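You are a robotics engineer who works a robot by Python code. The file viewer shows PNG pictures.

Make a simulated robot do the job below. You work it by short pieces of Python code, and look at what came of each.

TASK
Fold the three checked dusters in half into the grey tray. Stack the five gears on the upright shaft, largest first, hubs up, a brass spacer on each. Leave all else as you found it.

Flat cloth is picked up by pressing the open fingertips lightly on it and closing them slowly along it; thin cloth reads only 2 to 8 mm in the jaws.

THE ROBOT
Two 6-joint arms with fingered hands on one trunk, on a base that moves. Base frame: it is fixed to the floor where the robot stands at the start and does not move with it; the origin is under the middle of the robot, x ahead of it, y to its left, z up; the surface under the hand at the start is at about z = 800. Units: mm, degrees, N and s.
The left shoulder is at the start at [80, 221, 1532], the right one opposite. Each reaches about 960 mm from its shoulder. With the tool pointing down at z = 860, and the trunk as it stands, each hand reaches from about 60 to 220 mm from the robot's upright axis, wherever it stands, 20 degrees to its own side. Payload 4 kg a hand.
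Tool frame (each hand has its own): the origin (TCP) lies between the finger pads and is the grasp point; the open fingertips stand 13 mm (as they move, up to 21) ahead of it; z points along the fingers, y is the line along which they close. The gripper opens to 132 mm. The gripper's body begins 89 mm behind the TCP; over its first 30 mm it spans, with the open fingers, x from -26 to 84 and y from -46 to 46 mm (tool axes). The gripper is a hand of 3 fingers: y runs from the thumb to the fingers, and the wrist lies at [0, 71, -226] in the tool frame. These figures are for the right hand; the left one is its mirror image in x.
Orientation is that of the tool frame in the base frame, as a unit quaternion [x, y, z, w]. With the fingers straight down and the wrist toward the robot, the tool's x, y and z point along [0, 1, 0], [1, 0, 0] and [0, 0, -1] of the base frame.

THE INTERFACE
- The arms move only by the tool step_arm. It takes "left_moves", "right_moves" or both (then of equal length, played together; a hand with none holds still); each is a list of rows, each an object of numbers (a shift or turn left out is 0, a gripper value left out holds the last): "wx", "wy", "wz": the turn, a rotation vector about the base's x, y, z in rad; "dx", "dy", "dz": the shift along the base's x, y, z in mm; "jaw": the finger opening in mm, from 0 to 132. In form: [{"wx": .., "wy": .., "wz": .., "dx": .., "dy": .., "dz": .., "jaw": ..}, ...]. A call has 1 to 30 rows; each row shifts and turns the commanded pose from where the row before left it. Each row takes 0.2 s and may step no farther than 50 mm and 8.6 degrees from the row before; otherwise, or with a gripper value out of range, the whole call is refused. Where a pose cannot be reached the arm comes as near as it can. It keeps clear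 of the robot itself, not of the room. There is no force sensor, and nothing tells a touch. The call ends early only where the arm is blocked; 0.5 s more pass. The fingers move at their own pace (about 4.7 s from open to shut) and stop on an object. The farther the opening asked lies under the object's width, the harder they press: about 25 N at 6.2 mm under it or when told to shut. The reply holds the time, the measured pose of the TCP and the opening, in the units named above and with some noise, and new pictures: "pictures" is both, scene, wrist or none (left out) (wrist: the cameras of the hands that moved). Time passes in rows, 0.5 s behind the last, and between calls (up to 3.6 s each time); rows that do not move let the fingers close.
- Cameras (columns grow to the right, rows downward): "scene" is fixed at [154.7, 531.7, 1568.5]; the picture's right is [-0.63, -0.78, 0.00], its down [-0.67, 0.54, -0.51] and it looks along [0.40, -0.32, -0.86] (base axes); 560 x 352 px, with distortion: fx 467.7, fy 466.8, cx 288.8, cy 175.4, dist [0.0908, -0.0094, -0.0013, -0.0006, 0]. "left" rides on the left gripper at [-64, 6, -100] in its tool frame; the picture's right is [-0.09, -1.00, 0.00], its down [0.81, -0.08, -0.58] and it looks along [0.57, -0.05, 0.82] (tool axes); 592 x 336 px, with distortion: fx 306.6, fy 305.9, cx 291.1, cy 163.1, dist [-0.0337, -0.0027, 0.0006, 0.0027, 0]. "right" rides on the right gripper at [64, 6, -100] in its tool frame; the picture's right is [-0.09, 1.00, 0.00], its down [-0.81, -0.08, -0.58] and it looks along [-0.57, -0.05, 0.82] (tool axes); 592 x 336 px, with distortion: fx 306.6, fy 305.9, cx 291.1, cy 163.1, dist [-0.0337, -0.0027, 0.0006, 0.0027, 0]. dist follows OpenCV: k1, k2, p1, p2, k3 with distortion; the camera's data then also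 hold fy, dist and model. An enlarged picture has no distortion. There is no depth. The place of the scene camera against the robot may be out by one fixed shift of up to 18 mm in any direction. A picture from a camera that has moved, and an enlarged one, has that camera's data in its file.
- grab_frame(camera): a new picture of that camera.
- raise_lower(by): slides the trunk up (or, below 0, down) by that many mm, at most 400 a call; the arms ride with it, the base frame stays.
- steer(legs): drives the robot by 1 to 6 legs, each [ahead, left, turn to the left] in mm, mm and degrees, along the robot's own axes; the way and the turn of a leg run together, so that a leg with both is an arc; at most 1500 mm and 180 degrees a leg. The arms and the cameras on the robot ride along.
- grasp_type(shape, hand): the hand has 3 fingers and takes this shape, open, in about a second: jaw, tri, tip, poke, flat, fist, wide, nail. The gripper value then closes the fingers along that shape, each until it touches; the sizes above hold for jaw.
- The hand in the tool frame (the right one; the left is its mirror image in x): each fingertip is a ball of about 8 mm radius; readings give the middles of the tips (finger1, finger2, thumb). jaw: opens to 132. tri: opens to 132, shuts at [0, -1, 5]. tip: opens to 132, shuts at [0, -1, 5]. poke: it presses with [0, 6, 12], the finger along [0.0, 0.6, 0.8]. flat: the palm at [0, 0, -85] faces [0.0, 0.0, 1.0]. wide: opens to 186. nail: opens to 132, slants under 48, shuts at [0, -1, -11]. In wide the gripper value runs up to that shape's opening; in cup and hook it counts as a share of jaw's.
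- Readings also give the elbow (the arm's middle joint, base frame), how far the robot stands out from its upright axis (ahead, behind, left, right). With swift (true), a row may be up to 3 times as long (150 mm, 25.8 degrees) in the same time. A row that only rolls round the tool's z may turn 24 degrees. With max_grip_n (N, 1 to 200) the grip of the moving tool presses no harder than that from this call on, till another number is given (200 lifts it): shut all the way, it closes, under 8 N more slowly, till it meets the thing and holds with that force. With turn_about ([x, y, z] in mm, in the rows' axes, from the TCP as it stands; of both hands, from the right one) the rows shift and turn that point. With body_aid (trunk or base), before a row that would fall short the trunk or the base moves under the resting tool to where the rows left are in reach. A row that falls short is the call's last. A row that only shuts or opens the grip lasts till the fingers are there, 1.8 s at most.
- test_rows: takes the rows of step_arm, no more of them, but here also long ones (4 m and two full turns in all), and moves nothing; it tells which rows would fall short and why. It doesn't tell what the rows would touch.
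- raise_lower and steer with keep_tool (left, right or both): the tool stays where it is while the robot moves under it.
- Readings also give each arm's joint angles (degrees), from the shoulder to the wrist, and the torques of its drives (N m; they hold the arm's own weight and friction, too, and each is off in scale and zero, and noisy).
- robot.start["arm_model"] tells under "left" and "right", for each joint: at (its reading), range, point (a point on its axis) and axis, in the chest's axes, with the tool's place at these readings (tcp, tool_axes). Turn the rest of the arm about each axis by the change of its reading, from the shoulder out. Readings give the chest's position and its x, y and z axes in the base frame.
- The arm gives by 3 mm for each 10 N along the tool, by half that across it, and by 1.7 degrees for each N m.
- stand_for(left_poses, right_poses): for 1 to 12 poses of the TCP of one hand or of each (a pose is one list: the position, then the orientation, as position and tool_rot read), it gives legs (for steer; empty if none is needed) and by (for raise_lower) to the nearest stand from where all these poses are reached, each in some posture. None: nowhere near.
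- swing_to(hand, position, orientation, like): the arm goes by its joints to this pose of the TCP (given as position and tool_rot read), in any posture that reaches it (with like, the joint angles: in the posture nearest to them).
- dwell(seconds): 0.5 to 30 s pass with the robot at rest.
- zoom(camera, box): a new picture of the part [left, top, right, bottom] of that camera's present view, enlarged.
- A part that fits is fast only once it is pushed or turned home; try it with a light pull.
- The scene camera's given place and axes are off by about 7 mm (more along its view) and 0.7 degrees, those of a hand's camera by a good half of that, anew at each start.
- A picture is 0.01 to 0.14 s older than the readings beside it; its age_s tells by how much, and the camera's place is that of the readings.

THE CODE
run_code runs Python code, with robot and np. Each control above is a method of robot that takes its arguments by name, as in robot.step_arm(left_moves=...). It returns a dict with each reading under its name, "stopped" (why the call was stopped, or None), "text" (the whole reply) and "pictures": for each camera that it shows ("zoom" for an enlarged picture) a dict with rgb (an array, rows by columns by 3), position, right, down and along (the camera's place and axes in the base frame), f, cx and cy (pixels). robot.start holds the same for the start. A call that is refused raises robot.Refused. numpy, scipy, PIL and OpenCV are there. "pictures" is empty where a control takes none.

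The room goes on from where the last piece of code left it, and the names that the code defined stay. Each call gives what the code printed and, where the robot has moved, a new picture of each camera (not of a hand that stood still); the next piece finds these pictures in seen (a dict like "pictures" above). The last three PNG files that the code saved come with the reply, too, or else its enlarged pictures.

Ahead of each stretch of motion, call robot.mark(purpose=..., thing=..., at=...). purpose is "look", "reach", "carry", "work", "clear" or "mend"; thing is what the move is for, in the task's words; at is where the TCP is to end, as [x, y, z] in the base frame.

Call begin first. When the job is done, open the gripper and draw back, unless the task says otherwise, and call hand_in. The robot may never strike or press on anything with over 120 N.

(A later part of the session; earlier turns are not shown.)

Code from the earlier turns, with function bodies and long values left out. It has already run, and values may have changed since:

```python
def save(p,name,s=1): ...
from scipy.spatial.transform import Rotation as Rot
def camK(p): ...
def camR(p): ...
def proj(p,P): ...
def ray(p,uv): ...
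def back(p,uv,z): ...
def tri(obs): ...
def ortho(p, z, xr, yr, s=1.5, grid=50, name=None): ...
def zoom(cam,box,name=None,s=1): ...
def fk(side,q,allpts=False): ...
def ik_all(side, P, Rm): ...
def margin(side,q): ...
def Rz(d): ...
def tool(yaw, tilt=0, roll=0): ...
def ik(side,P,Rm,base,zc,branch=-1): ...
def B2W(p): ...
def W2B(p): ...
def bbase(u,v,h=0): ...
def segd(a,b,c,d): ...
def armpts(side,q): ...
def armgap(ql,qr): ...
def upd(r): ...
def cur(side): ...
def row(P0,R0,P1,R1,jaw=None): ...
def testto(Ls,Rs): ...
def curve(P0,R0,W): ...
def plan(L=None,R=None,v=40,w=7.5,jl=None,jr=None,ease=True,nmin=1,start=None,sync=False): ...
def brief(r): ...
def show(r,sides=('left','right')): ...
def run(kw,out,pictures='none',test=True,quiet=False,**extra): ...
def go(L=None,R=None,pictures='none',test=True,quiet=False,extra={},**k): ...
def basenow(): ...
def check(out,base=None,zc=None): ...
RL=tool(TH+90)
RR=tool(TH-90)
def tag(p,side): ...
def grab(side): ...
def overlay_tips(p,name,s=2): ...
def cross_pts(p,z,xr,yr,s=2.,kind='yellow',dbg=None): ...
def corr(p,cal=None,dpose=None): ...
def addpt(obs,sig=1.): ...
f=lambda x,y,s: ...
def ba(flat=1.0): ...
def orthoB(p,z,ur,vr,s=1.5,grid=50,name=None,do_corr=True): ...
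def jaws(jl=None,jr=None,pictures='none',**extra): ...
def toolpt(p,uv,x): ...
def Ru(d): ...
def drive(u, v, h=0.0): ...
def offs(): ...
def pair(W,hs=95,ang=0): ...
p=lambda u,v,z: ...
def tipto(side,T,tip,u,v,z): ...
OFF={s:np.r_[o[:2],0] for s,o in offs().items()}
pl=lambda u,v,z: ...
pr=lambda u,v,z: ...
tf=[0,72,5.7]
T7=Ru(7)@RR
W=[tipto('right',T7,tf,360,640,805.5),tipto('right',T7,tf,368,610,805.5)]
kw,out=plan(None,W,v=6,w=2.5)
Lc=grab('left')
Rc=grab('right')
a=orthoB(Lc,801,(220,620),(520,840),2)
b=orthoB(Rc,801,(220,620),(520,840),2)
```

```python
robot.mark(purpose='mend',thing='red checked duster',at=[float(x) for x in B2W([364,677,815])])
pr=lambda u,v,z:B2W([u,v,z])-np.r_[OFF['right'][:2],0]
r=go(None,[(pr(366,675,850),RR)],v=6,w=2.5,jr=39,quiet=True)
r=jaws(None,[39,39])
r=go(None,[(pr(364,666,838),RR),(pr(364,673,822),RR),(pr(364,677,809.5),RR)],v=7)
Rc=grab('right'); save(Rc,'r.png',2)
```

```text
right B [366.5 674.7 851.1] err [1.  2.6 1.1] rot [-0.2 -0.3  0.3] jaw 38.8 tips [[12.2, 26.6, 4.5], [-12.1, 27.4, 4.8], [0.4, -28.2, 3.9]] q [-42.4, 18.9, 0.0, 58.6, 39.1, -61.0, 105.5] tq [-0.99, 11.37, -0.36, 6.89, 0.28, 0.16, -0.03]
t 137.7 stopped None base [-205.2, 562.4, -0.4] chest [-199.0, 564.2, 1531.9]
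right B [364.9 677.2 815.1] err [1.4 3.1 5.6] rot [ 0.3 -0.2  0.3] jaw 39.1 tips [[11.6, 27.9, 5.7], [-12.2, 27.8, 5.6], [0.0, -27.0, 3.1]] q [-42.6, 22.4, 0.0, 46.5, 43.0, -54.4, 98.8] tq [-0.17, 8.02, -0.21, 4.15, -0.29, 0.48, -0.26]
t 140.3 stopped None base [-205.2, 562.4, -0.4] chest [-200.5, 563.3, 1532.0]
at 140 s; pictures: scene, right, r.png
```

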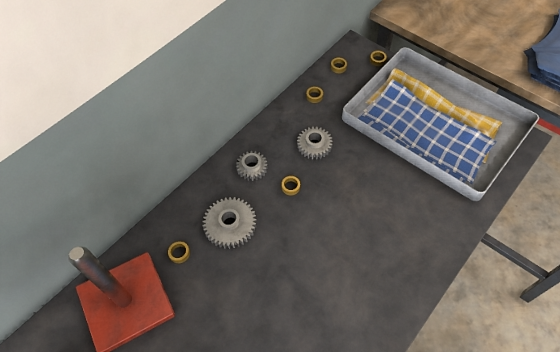

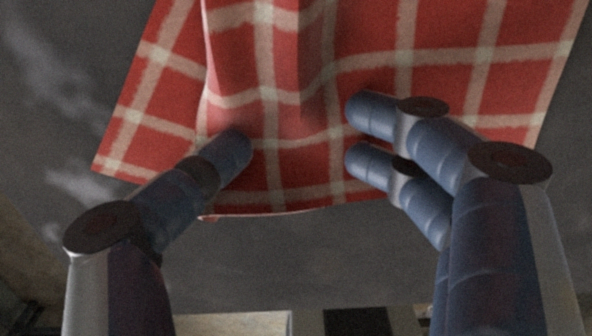

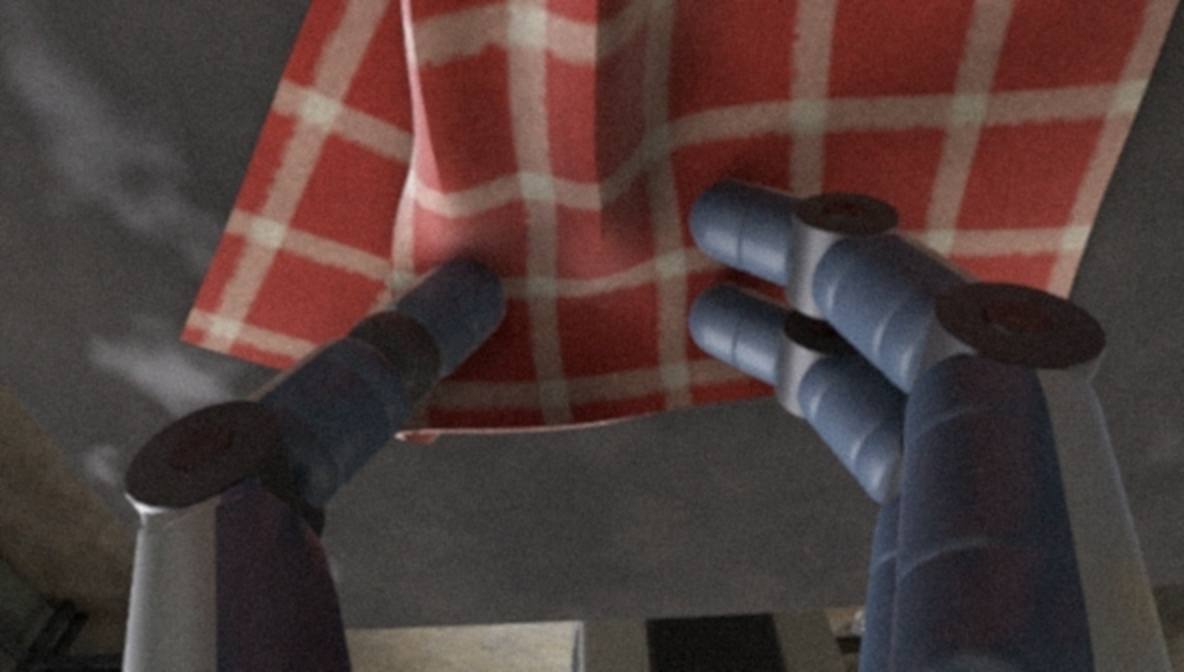

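```python
r=go(None,[(pr(364,677,822),RR),(pr(364,686,822),RR)],v=5,jr=34,quiet=True)
r=go(None,[(pr(364,687,809.5),RR)],v=5)
Rc=grab('right'); save(Rc,'l0.png',2)
r=jaws(None,[29,24,19,14,8,0])
Rc=grab('right'); save(Rc,'r.png',2)
```

```text
right B [364.6 687.7 815.3] err [1.  3.6 5.8] rot [ 0.3 -0.2  0.4] jaw 33.3 tips [[12.1, 24.4, 5.4], [-11.2, 24.7, 5.3], [-0.3, -25.0, 3.3]] q [-43.7, 23.6, 0.0, 44.6, 43.3, -53.2, 98.9] tq [0.34, 9.2, -0.45, 4.31, -0.46, 0.74, -0.4]
t 143.5 stopped None base [-205.2, 562.4, -0.4] chest [-200.6, 563.4, 1532.1]
right B [365.  686.2 812.7] err [1.7 2.2 3.2] rot [-0.1 -0.4  0.3] jaw 9.9 tips [[11.7, 8.1, 2.2], [-11.8, 8.2, 3.2], [0.0, -6.2, -0.4]] q [-43.8, 23.7, 0.0, 44.1, 42.9, -52.8, 99.1] tq [-2.03, 9.72, -0.44, 5.12, 0.51, 0.01, 0.07]
t 145.5 stopped None base [-205.2, 562.4, -0.4] chest [-199.4, 563.5, 1531.9]
at 146 s; pictures: scene, right, l0.png, r.png
```

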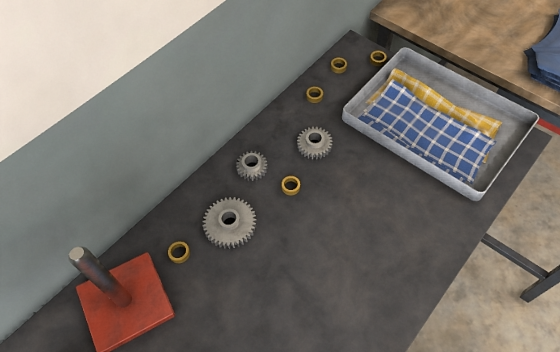

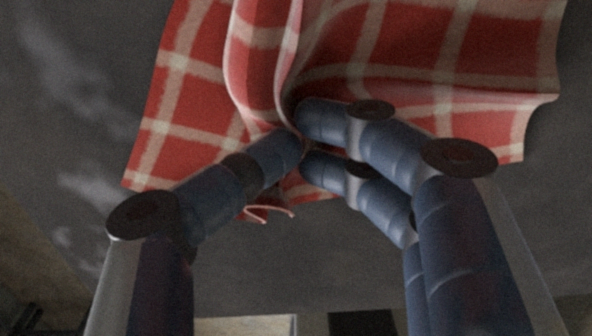

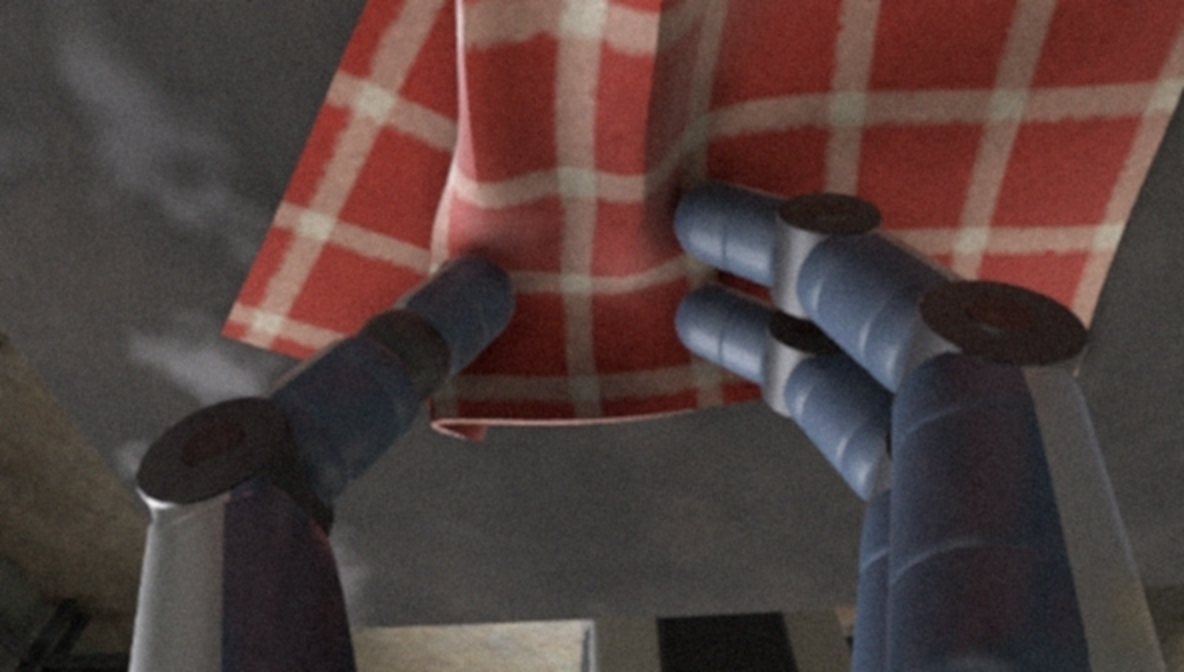

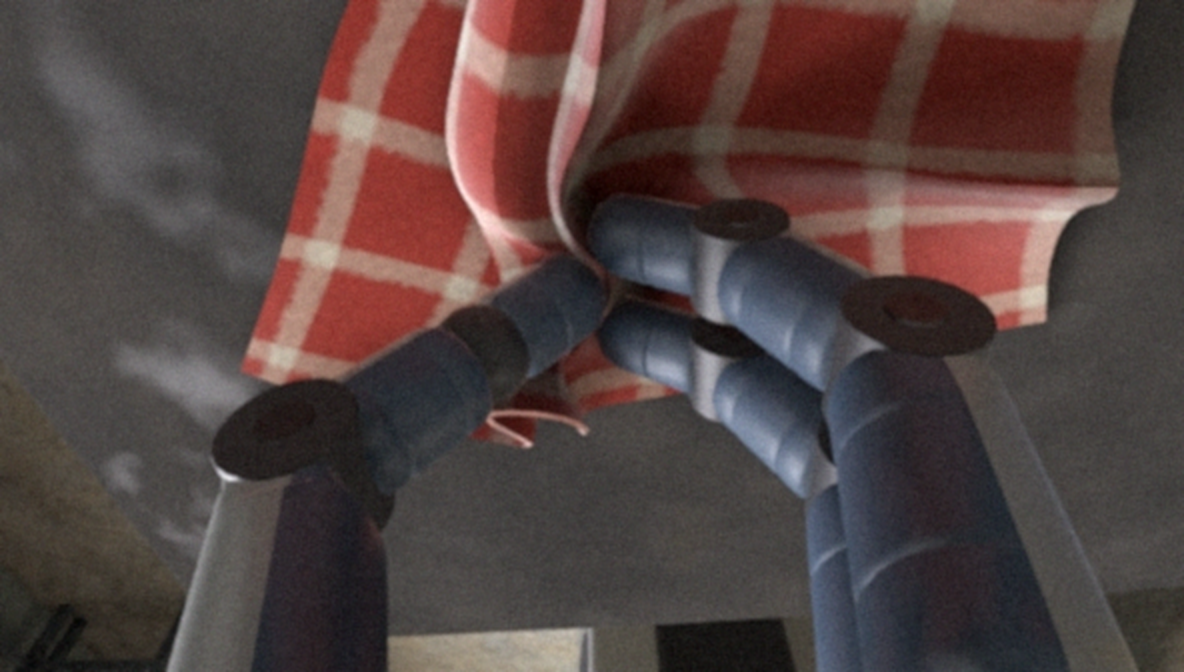

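```python
robot.mark(purpose='carry',thing='red checked duster',at=[float(x) for x in B2W([497,-180,838])])
OFF['right'][2]=0
L,R=pair([(428,677,860,-2),(390,672,915,0),(340,665,960,0)],hs=83)
L[0]=(pl(508,671,865),RL); R[0]=(pr(352,680,855),RR)
kw,out=plan(L,R,v=16,sync=True); check(out); r=run(kw,out)
save(grab('left'),'l.png',2);save(grab('right'),'r.png',2)
```

```text
left margins [41, 40, 39, 38, 36, 35, 33, 31, 30, 28, 27, 26, 25, 24, 23, 22, 22]
right margins [38, 41, 46, 52, 54, 51, 49, 47, 46, 44, 43, 42, 41, 40, 39, 38, 38]
gap [144, 145, 147, 147, 144, 142, 140, 137, 134, 133, 131, 130, 129, 128, 127, 127, 126]
left B [421.4 664.2 961.4] err [-1.9  3.3  1.4] rot [-0.1 -0.1 -0.3] jaw 5.8 tips [[-11.6, 6.3, 2.9], [12.7, 6.9, 4.4], [0.3, -6.7, 0.8]] q [3.5, 0.6, 0.0, 100.7, 39.7, -93.4, 103.3] tq [-0.3, 11.61, -0.32, 9.79, 0.52, 1.42, -0.53]
right B [259.5 664.1 962.2] err [3.2 2.4 2.2] rot [ 0.  -0.5  0.2] jaw 6.5 tips [[12.3, 7.1, 2.7], [-12.3, 7.1, 2.7], [0.3, -4.2, -0.3]] q [-49.1, 1.1, 0.0, 100.4, 31.5, -76.6, 126.2] tq [-3.0, 4.99, -0.2, 6.21, 1.13, -0.84, 0.56]
t 149.1 stopped None base [-205.2, 562.4, -0.4] chest [-200.4, 563.7, 1531.9]
at 149 s; pictures: scene, right, left, l.png, r.png
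```

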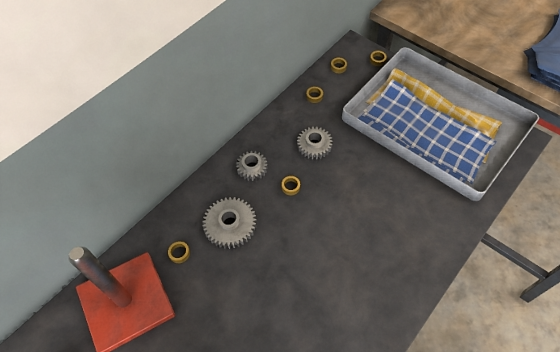

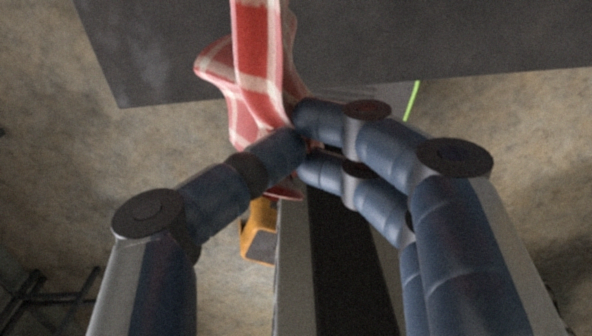

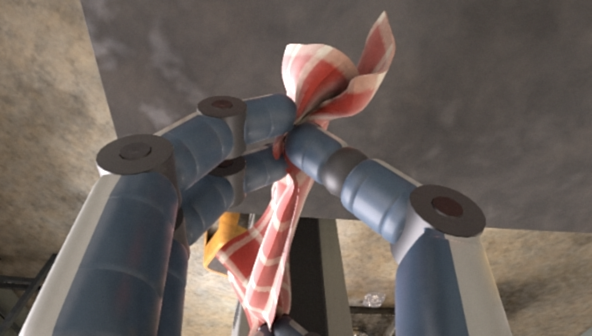

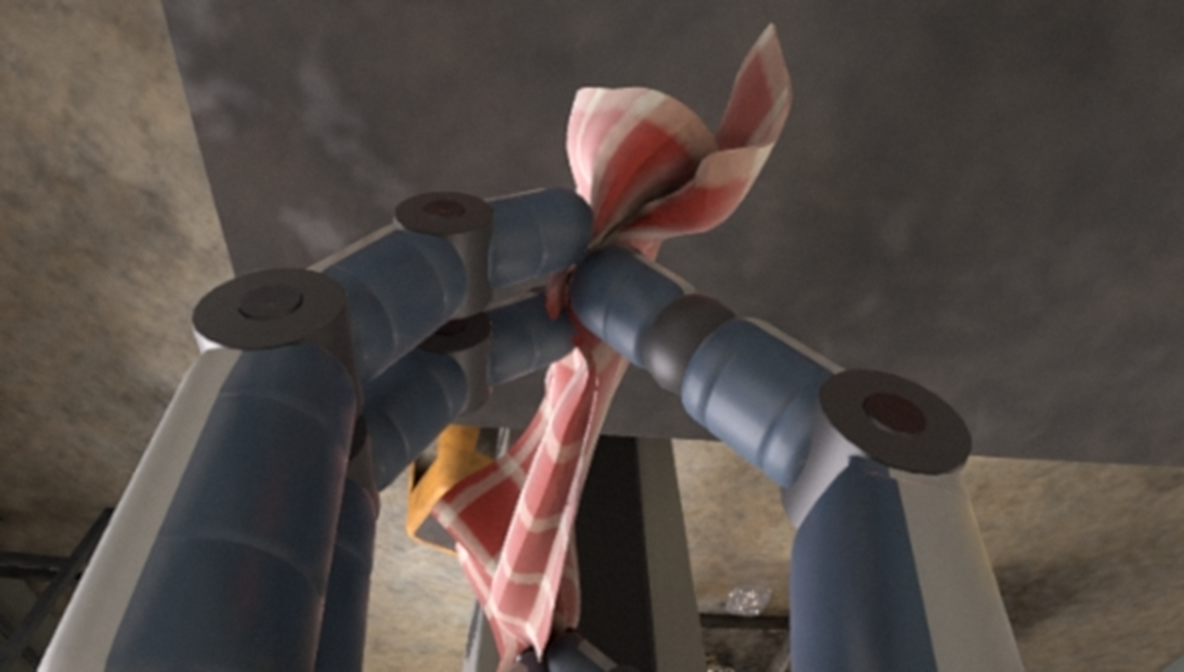

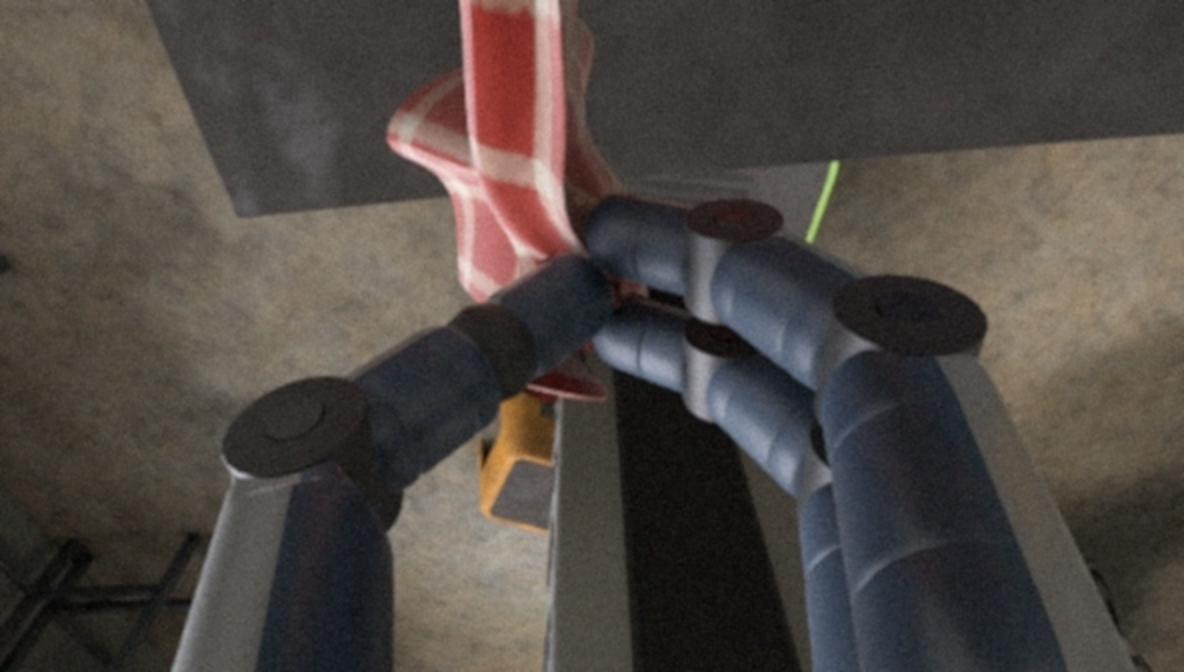

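```python
L,R=pair([(325,665,962)],hs=79)
r=go(L,R,v=8,sync=True,quiet=True)
r=drive(0,25,0.0)
OFF={s:np.r_[o[:2],0] for s,o in offs().items()}; print(OFF)
Zs=tag(zoom('scene',[300,100,480,260],'z1.png',2.3),'scene')
save(grab('left'),'l.png',2);save(grab('right'),'r.png',2)
```

```text
left B [492.9  97.4 963.8] err [ 2.6 -1.1  1.8] rot [ 0.  -0.3 -0.6] jaw 5.8 tips [[-11.6, 6.3, 2.9], [12.7, 6.9, 4.4], [0.3, -6.7, 0.8]] q [3.2, -2.1, 0.0, 104.2, 39.6, -93.5, 103.9] tq [0.3, 8.65, -0.6, 8.56, 0.57, 0.65, -0.23]
right B [335.8  98.7 963.3] err [ 4.2 -1.5  1.3] rot [ 0.  -0.3 -0. ] jaw 6.5 tips [[12.3, 7.1, 2.7], [-12.3, 7.1, 2.7], [0.3, -4.2, -0.3]] q [-50.4, -0.3, 0.0, 102.2, 31.0, -76.5, 127.5] tq [-2.13, 6.64, -0.38, 6.58, 0.66, -0.03, 0.11]
t 157.5 stopped None base [-7.3, 30.6, -0.5] chest [0.9, 27.5, 1531.9]
base in bench axes [-1.  31.4  0. ] -0.5
{'left': array([ 2.6, -1.1,  0. ]), 'right': array([ 4.2, -1.5,  0. ])}
at 158 s; pictures: scene, right, left, z1.png, l.png, r.png
```

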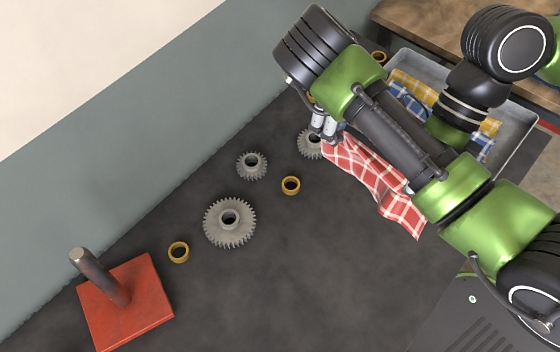

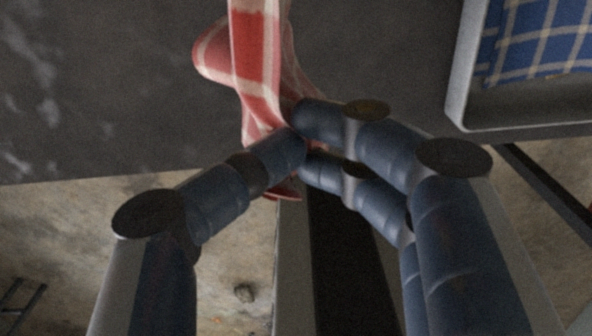

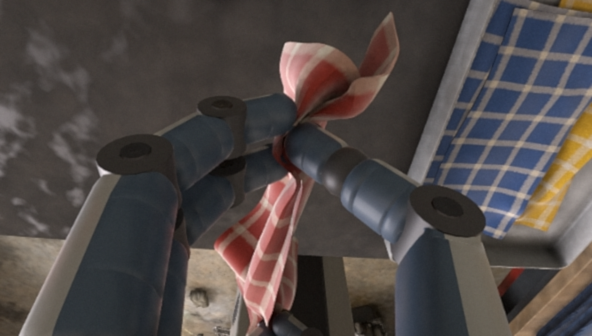

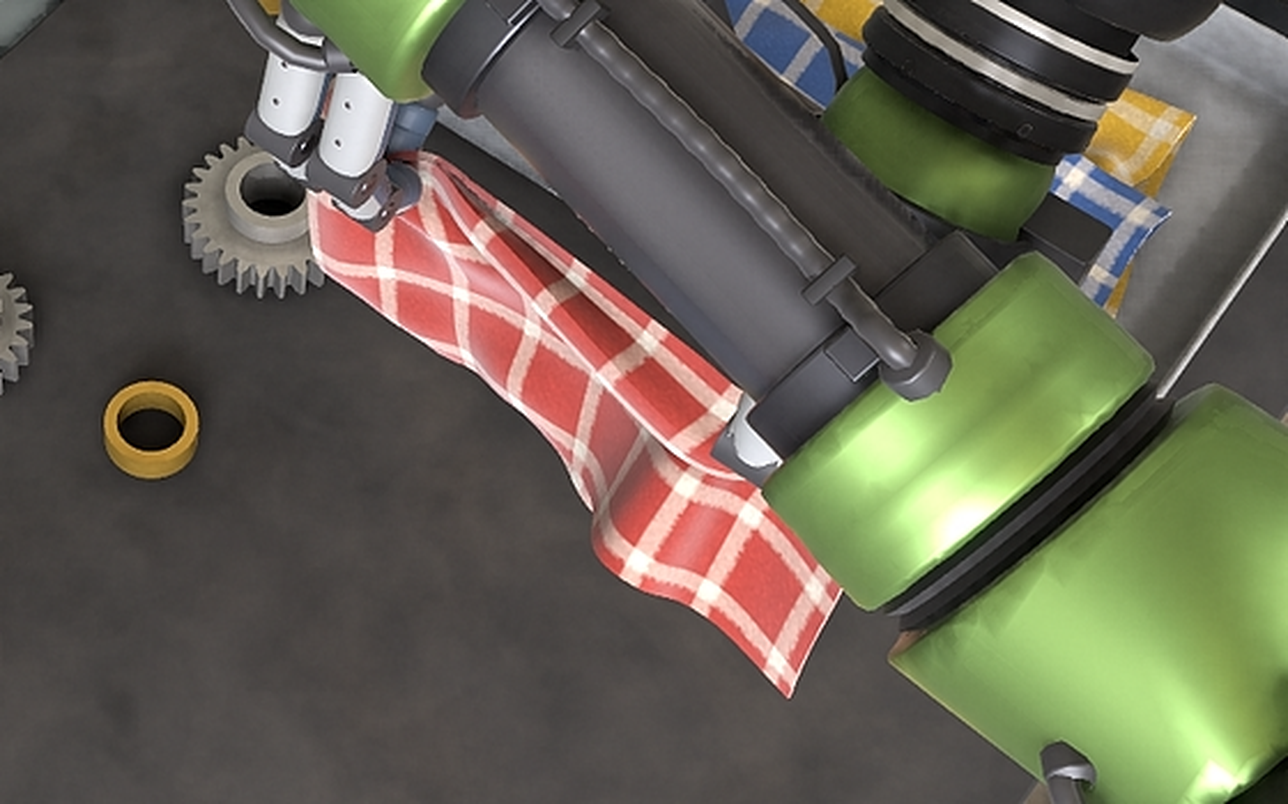

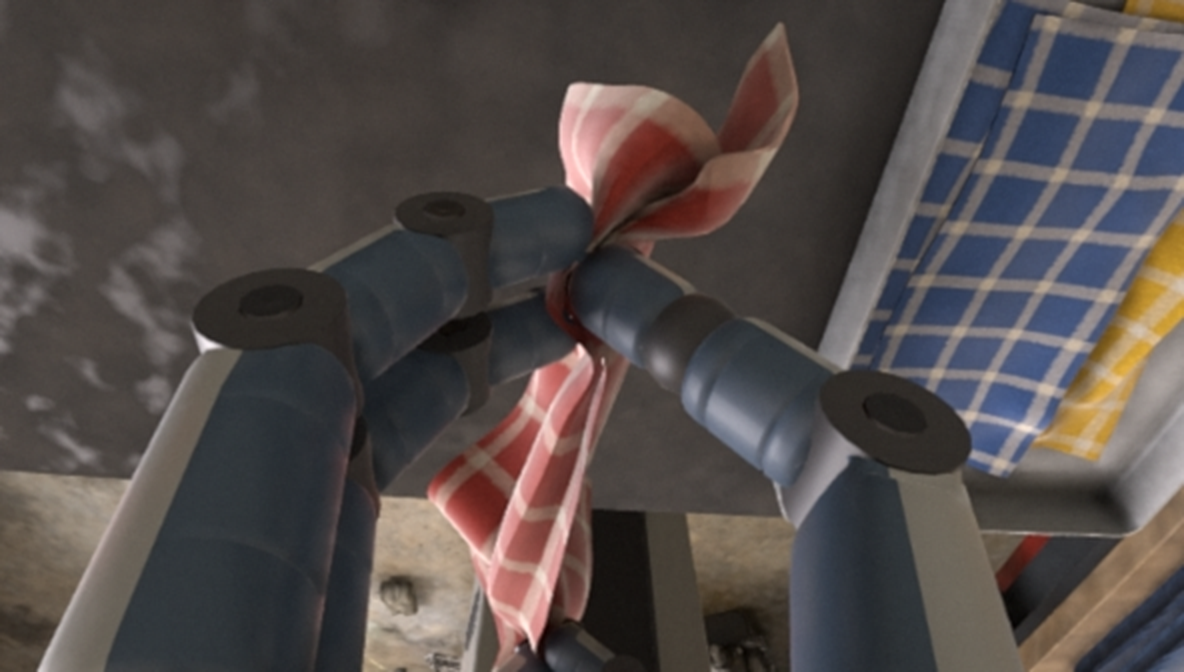

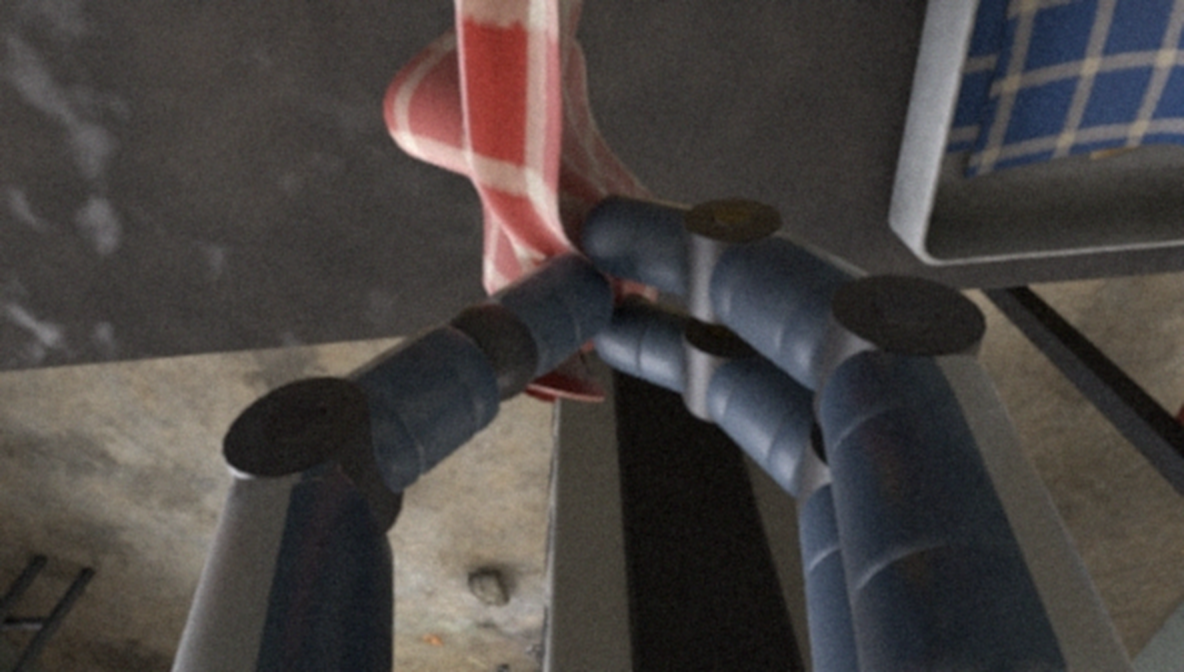

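```python
def onplane(p,uv,v):
    q=corr(p); o=W2B(q['position']); d=W2B(ray(q,uv)); return o+d*((v-o[1])/d[:,1])[:,None]
pts=[f(x,y,2.3) for x,y in [(790,697),(707,595),(636,560),(580,470),(512,395),(463,358),(385,315),(322,268),(752,517),(688,485),(735,475),(600,375)]]
for v in (100,115): print(v); print(onplane(Zs,pts,v))
zoom('scene',[370,165,440,245],'z1.png',2); zoom('right',[170,20,370,220],'r.png',2); zoom('left',[190,160,350,336],'l.png',2);
```

```text
100
[[298.8 100.  816.2]
 [339.4 100.  843.7]
 [366.9 100.  835.7]
 [396.4 100.  866.8]
 [427.6 100.  883.8]
 [448.6 100.  886.2]
 [481.5 100.  881. ]
 [509.6 100.  883.9]
 [336.7 100.  904.1]
 [359.8 100.  898.7]
 [347.1 100.  920.1]
 [399.7 100.  926. ]]
115
[[297.2 115.  844.8]
 [336.4 115.  871.3]
 [362.8 115.  863.6]
 [391.2 115.  893.5]
 [421.2 115.  909.8]
 [441.4 115.  912.2]
 [473.1 115.  907.2]
 [500.1 115.  910. ]
 [333.8 115.  929.4]
 [356.  115.  924.2]
 [343.8 115.  944.8]
 [394.4 115.  950.5]]
at 158 s; pictures: z1.png, r.png, l.png
```

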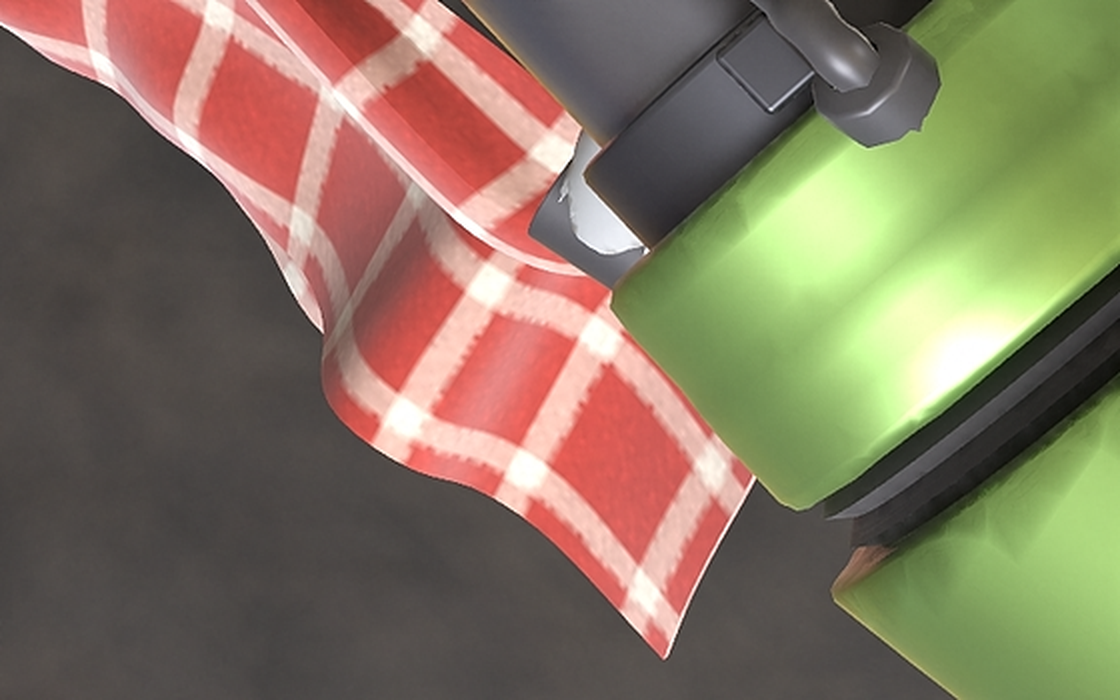

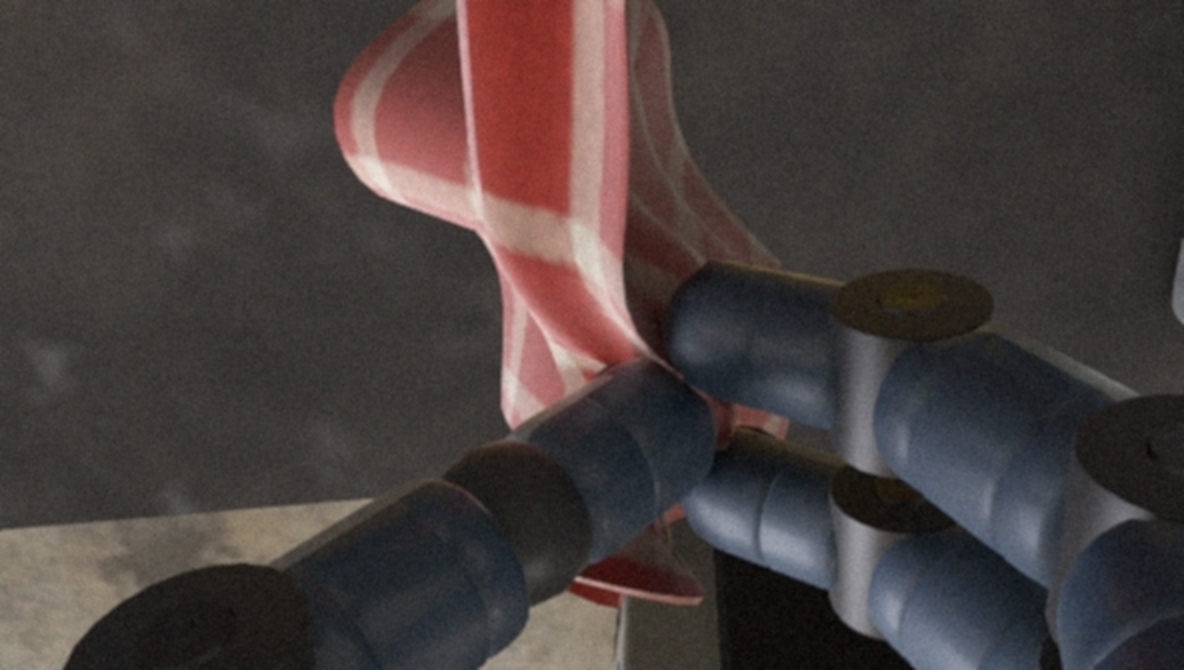

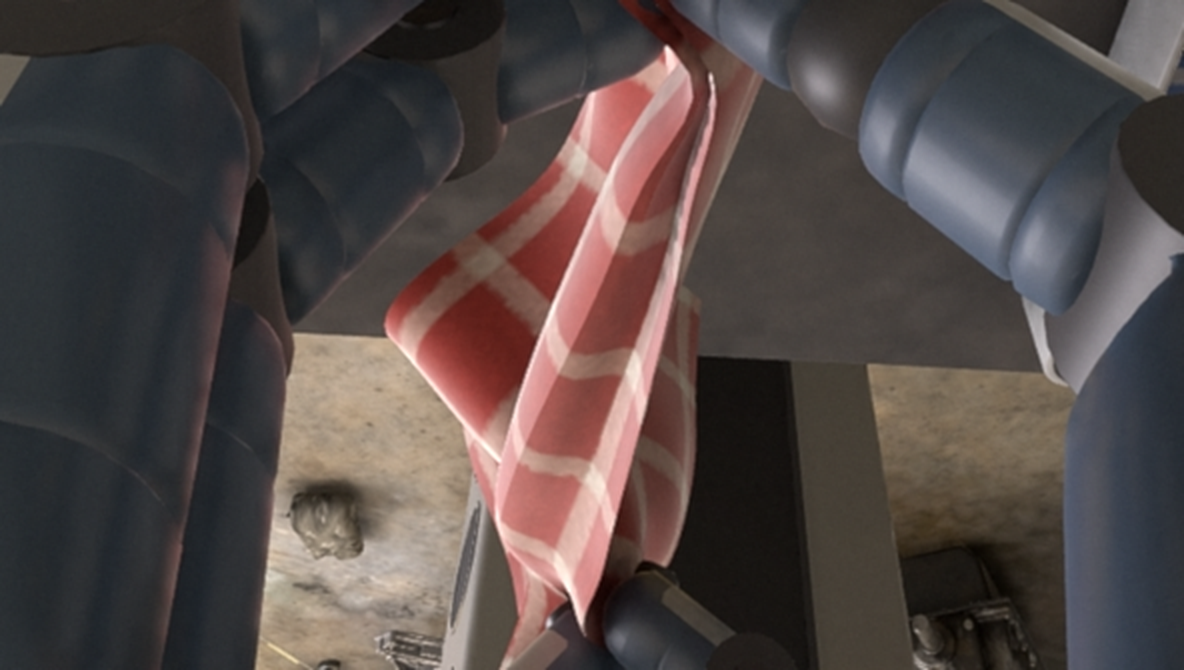

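```python
def Rv(d): return Rot.from_rotvec(B2W([0,1,0])*np.radians(d)).as_matrix()
print(W2B(Rv(-13)@RL@[0,0,1]))
def pair2(W,hs,rl=-13):
    L,R=pair(W,hs=hs); return [(p,Rv(rl)@Q) for p,Q in L],R
robot.mark(purpose='carry',thing='red checked duster',at=[float(x) for x in B2W([492,-160,840])])
L,R=pair2([(412,60,945),(412,20,925)],79)
kw,out=plan(L,R,v=12,w=3,sync=True); check(out); r=run(kw,out)
Zs=tag(zoom('scene',[320,90,500,250],'z1.png',2.3),'scene')
save(grab('left'),'l.png',2);save(grab('right'),'r.png',2)
```

```text
[ 0.2 -0.  -1. ]
left margins [22, 23, 25, 28, 32, 36, 40, 41, 43, 44, 45, 45]
right margins [38, 38, 38, 38, 38, 38, 38, 38, 37, 37, 37, 37]
gap [126, 127, 129, 130, 132, 133, 128, 128, 128, 128, 128, 128]
left B [490.1  22.8 927. ] err [1.1 1.4 2. ] rot [-0.1 -0.2 -0.8] jaw 5.8 tips [[-11.6, 6.3, 2.9], [12.0, 5.6, 4.4], [0.3, -6.7, 0.8]] q [-11.3, -6.7, 0.0, 101.7, 34.0, -69.8, 103.3] tq [-0.88, 8.71, -0.44, 9.03, 0.3, 1.13, -0.19]
right B [333.3  22.9 926. ] err [3.9 1.4 1. ] rot [-0.1 -0.4 -0.1] jaw 6.5 tips [[12.3, 7.1, 2.7], [-12.3, 7.1, 2.7], [0.3, -4.2, -0.3]] q [-39.8, -7.3, 0.0, 103.1, 35.5, -77.2, 115.2] tq [-1.62, 2.62, -0.52, 6.82, 0.63, -0.42, 0.22]
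t 161.0 stopped None base [-7.6, 31.1, -0.5] chest [-1.3, 31.8, 1531.9]
at 161 s; pictures: scene, right, left, z1.png, l.png, r.png
```

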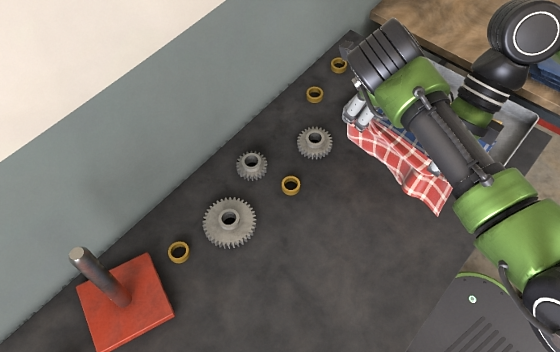

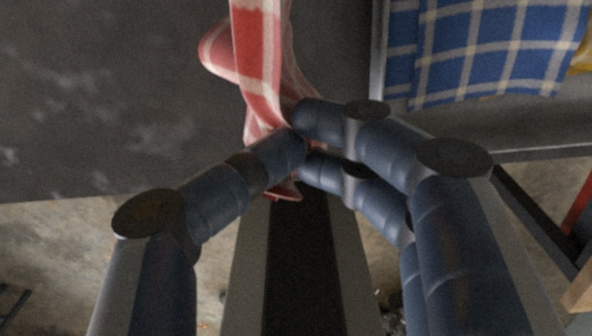

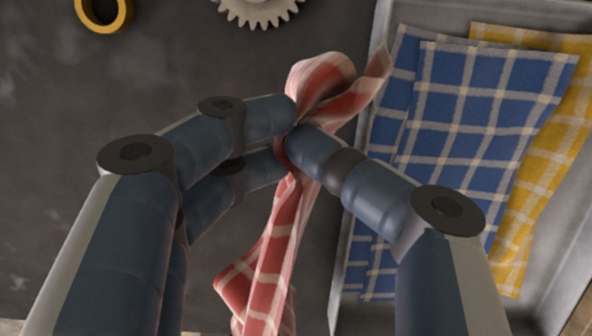

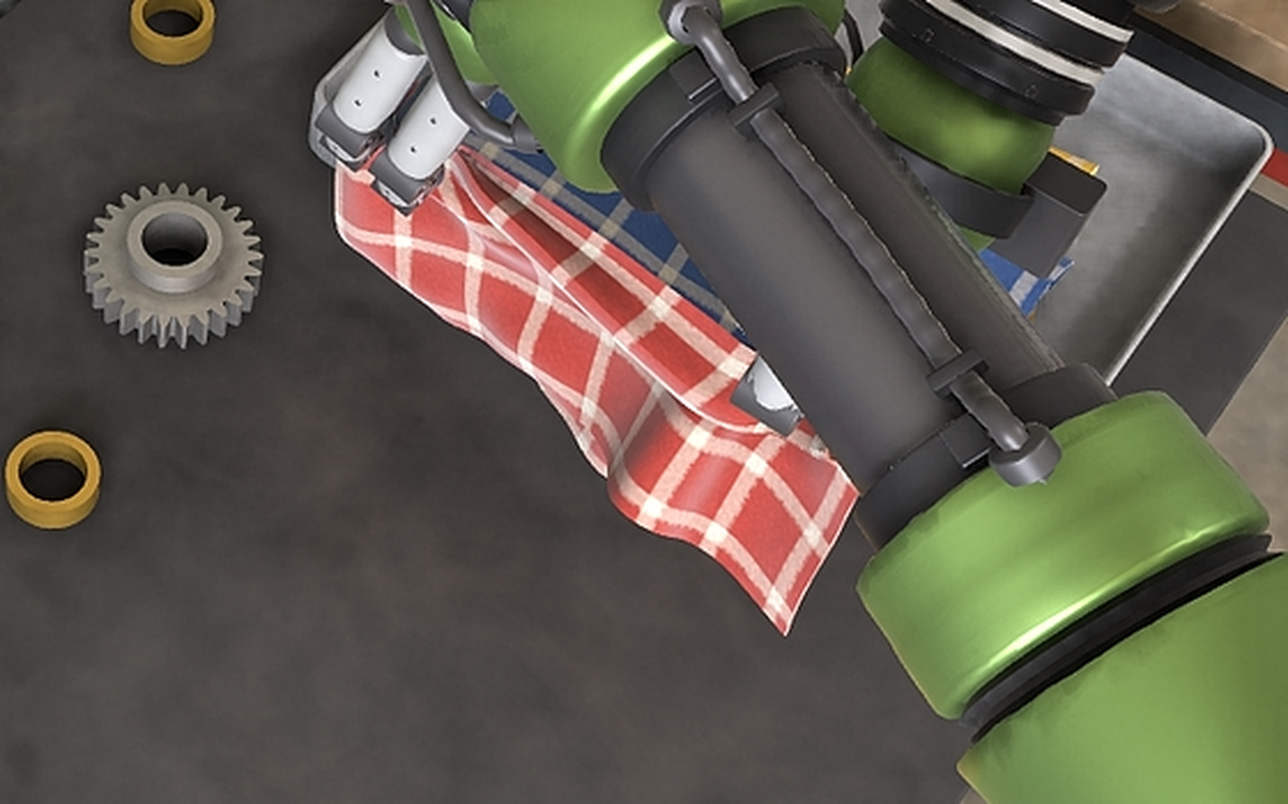

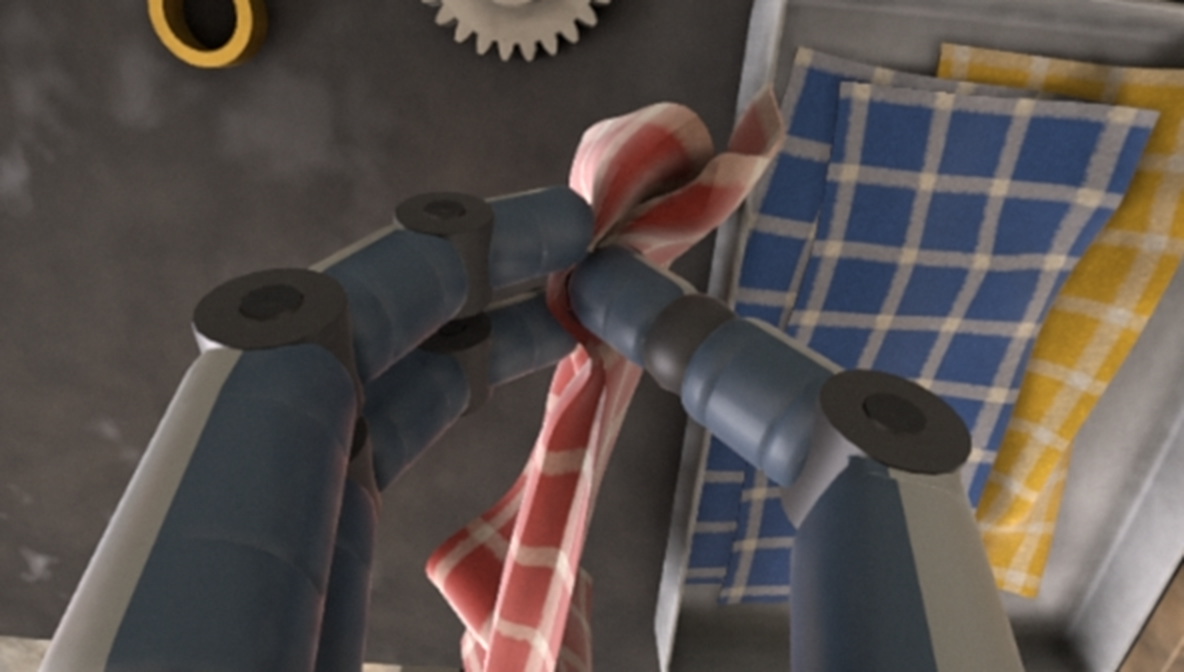

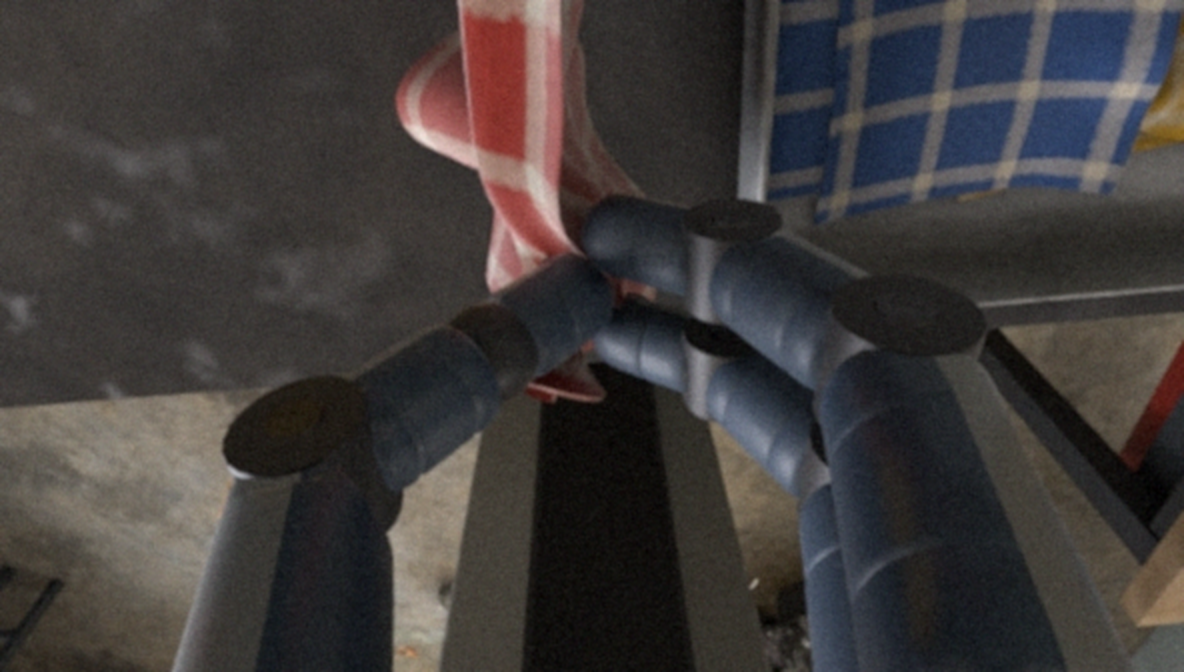

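```python
L,R=pair2([(412,28,895),(412,10,880),(412,-45,875),(412,-85,866),(412,-105,858)],79)
kw,out=plan(L,R,v=12,w=3,sync=True); check(out); r=run(kw,out)
Zs=tag(zoom('scene',[335,40,550,205],'z1.png',2),'scene')
save(grab('left'),'l.png',2);save(grab('right'),'r.png',2)
```

```text
left margins [45, 46, 46, 47, 48, 50, 51, 53, 54, 55, 55, 56, 57, 58, 59, 60, 61, 60, 60, 59, 59]
right margins [37, 38, 39, 40, 41, 42, 42, 42, 41, 40, 40, 39, 38, 37, 36, 35, 34, 34, 33, 33, 32]
gap [128, 128, 128, 128, 128, 128, 128, 128, 128, 128, 128, 128, 128, 128, 129, 129, 129, 129, 129, 129, 129]
left B [ 489.3 -102.1  859.3] err [0.3 1.4 1.3] rot [-0.1 -0.2 -0.8] jaw 5.8 tips [[-11.6, 6.3, 2.9], [12.0, 5.6, 4.4], [0.3, -6.7, 0.8]] q [-27.7, 4.9, 0.0, 77.7, 30.1, -50.6, 111.7] tq [-0.36, 11.67, -0.5, 9.21, 0.04, 1.08, -0.22]
right B [ 332.4 -102.3  859.6] err [3.1 1.  1.6] rot [ 0.  -0.3 -0.1] jaw 6.5 tips [[12.3, 7.1, 2.7], [-12.3, 7.1, 2.7], [0.3, -4.2, -0.3]] q [-18.0, -11.8, 0.0, 96.2, 40.2, -81.7, 90.5] tq [-1.15, 1.26, -0.84, 6.31, 0.43, -0.7, 0.23]
t 165.7 stopped None base [-7.6, 31.1, -0.5] chest [-1.1, 31.0, 1531.9]
at 166 s; pictures: scene, right, left, z1.png, l.png, r.png
```

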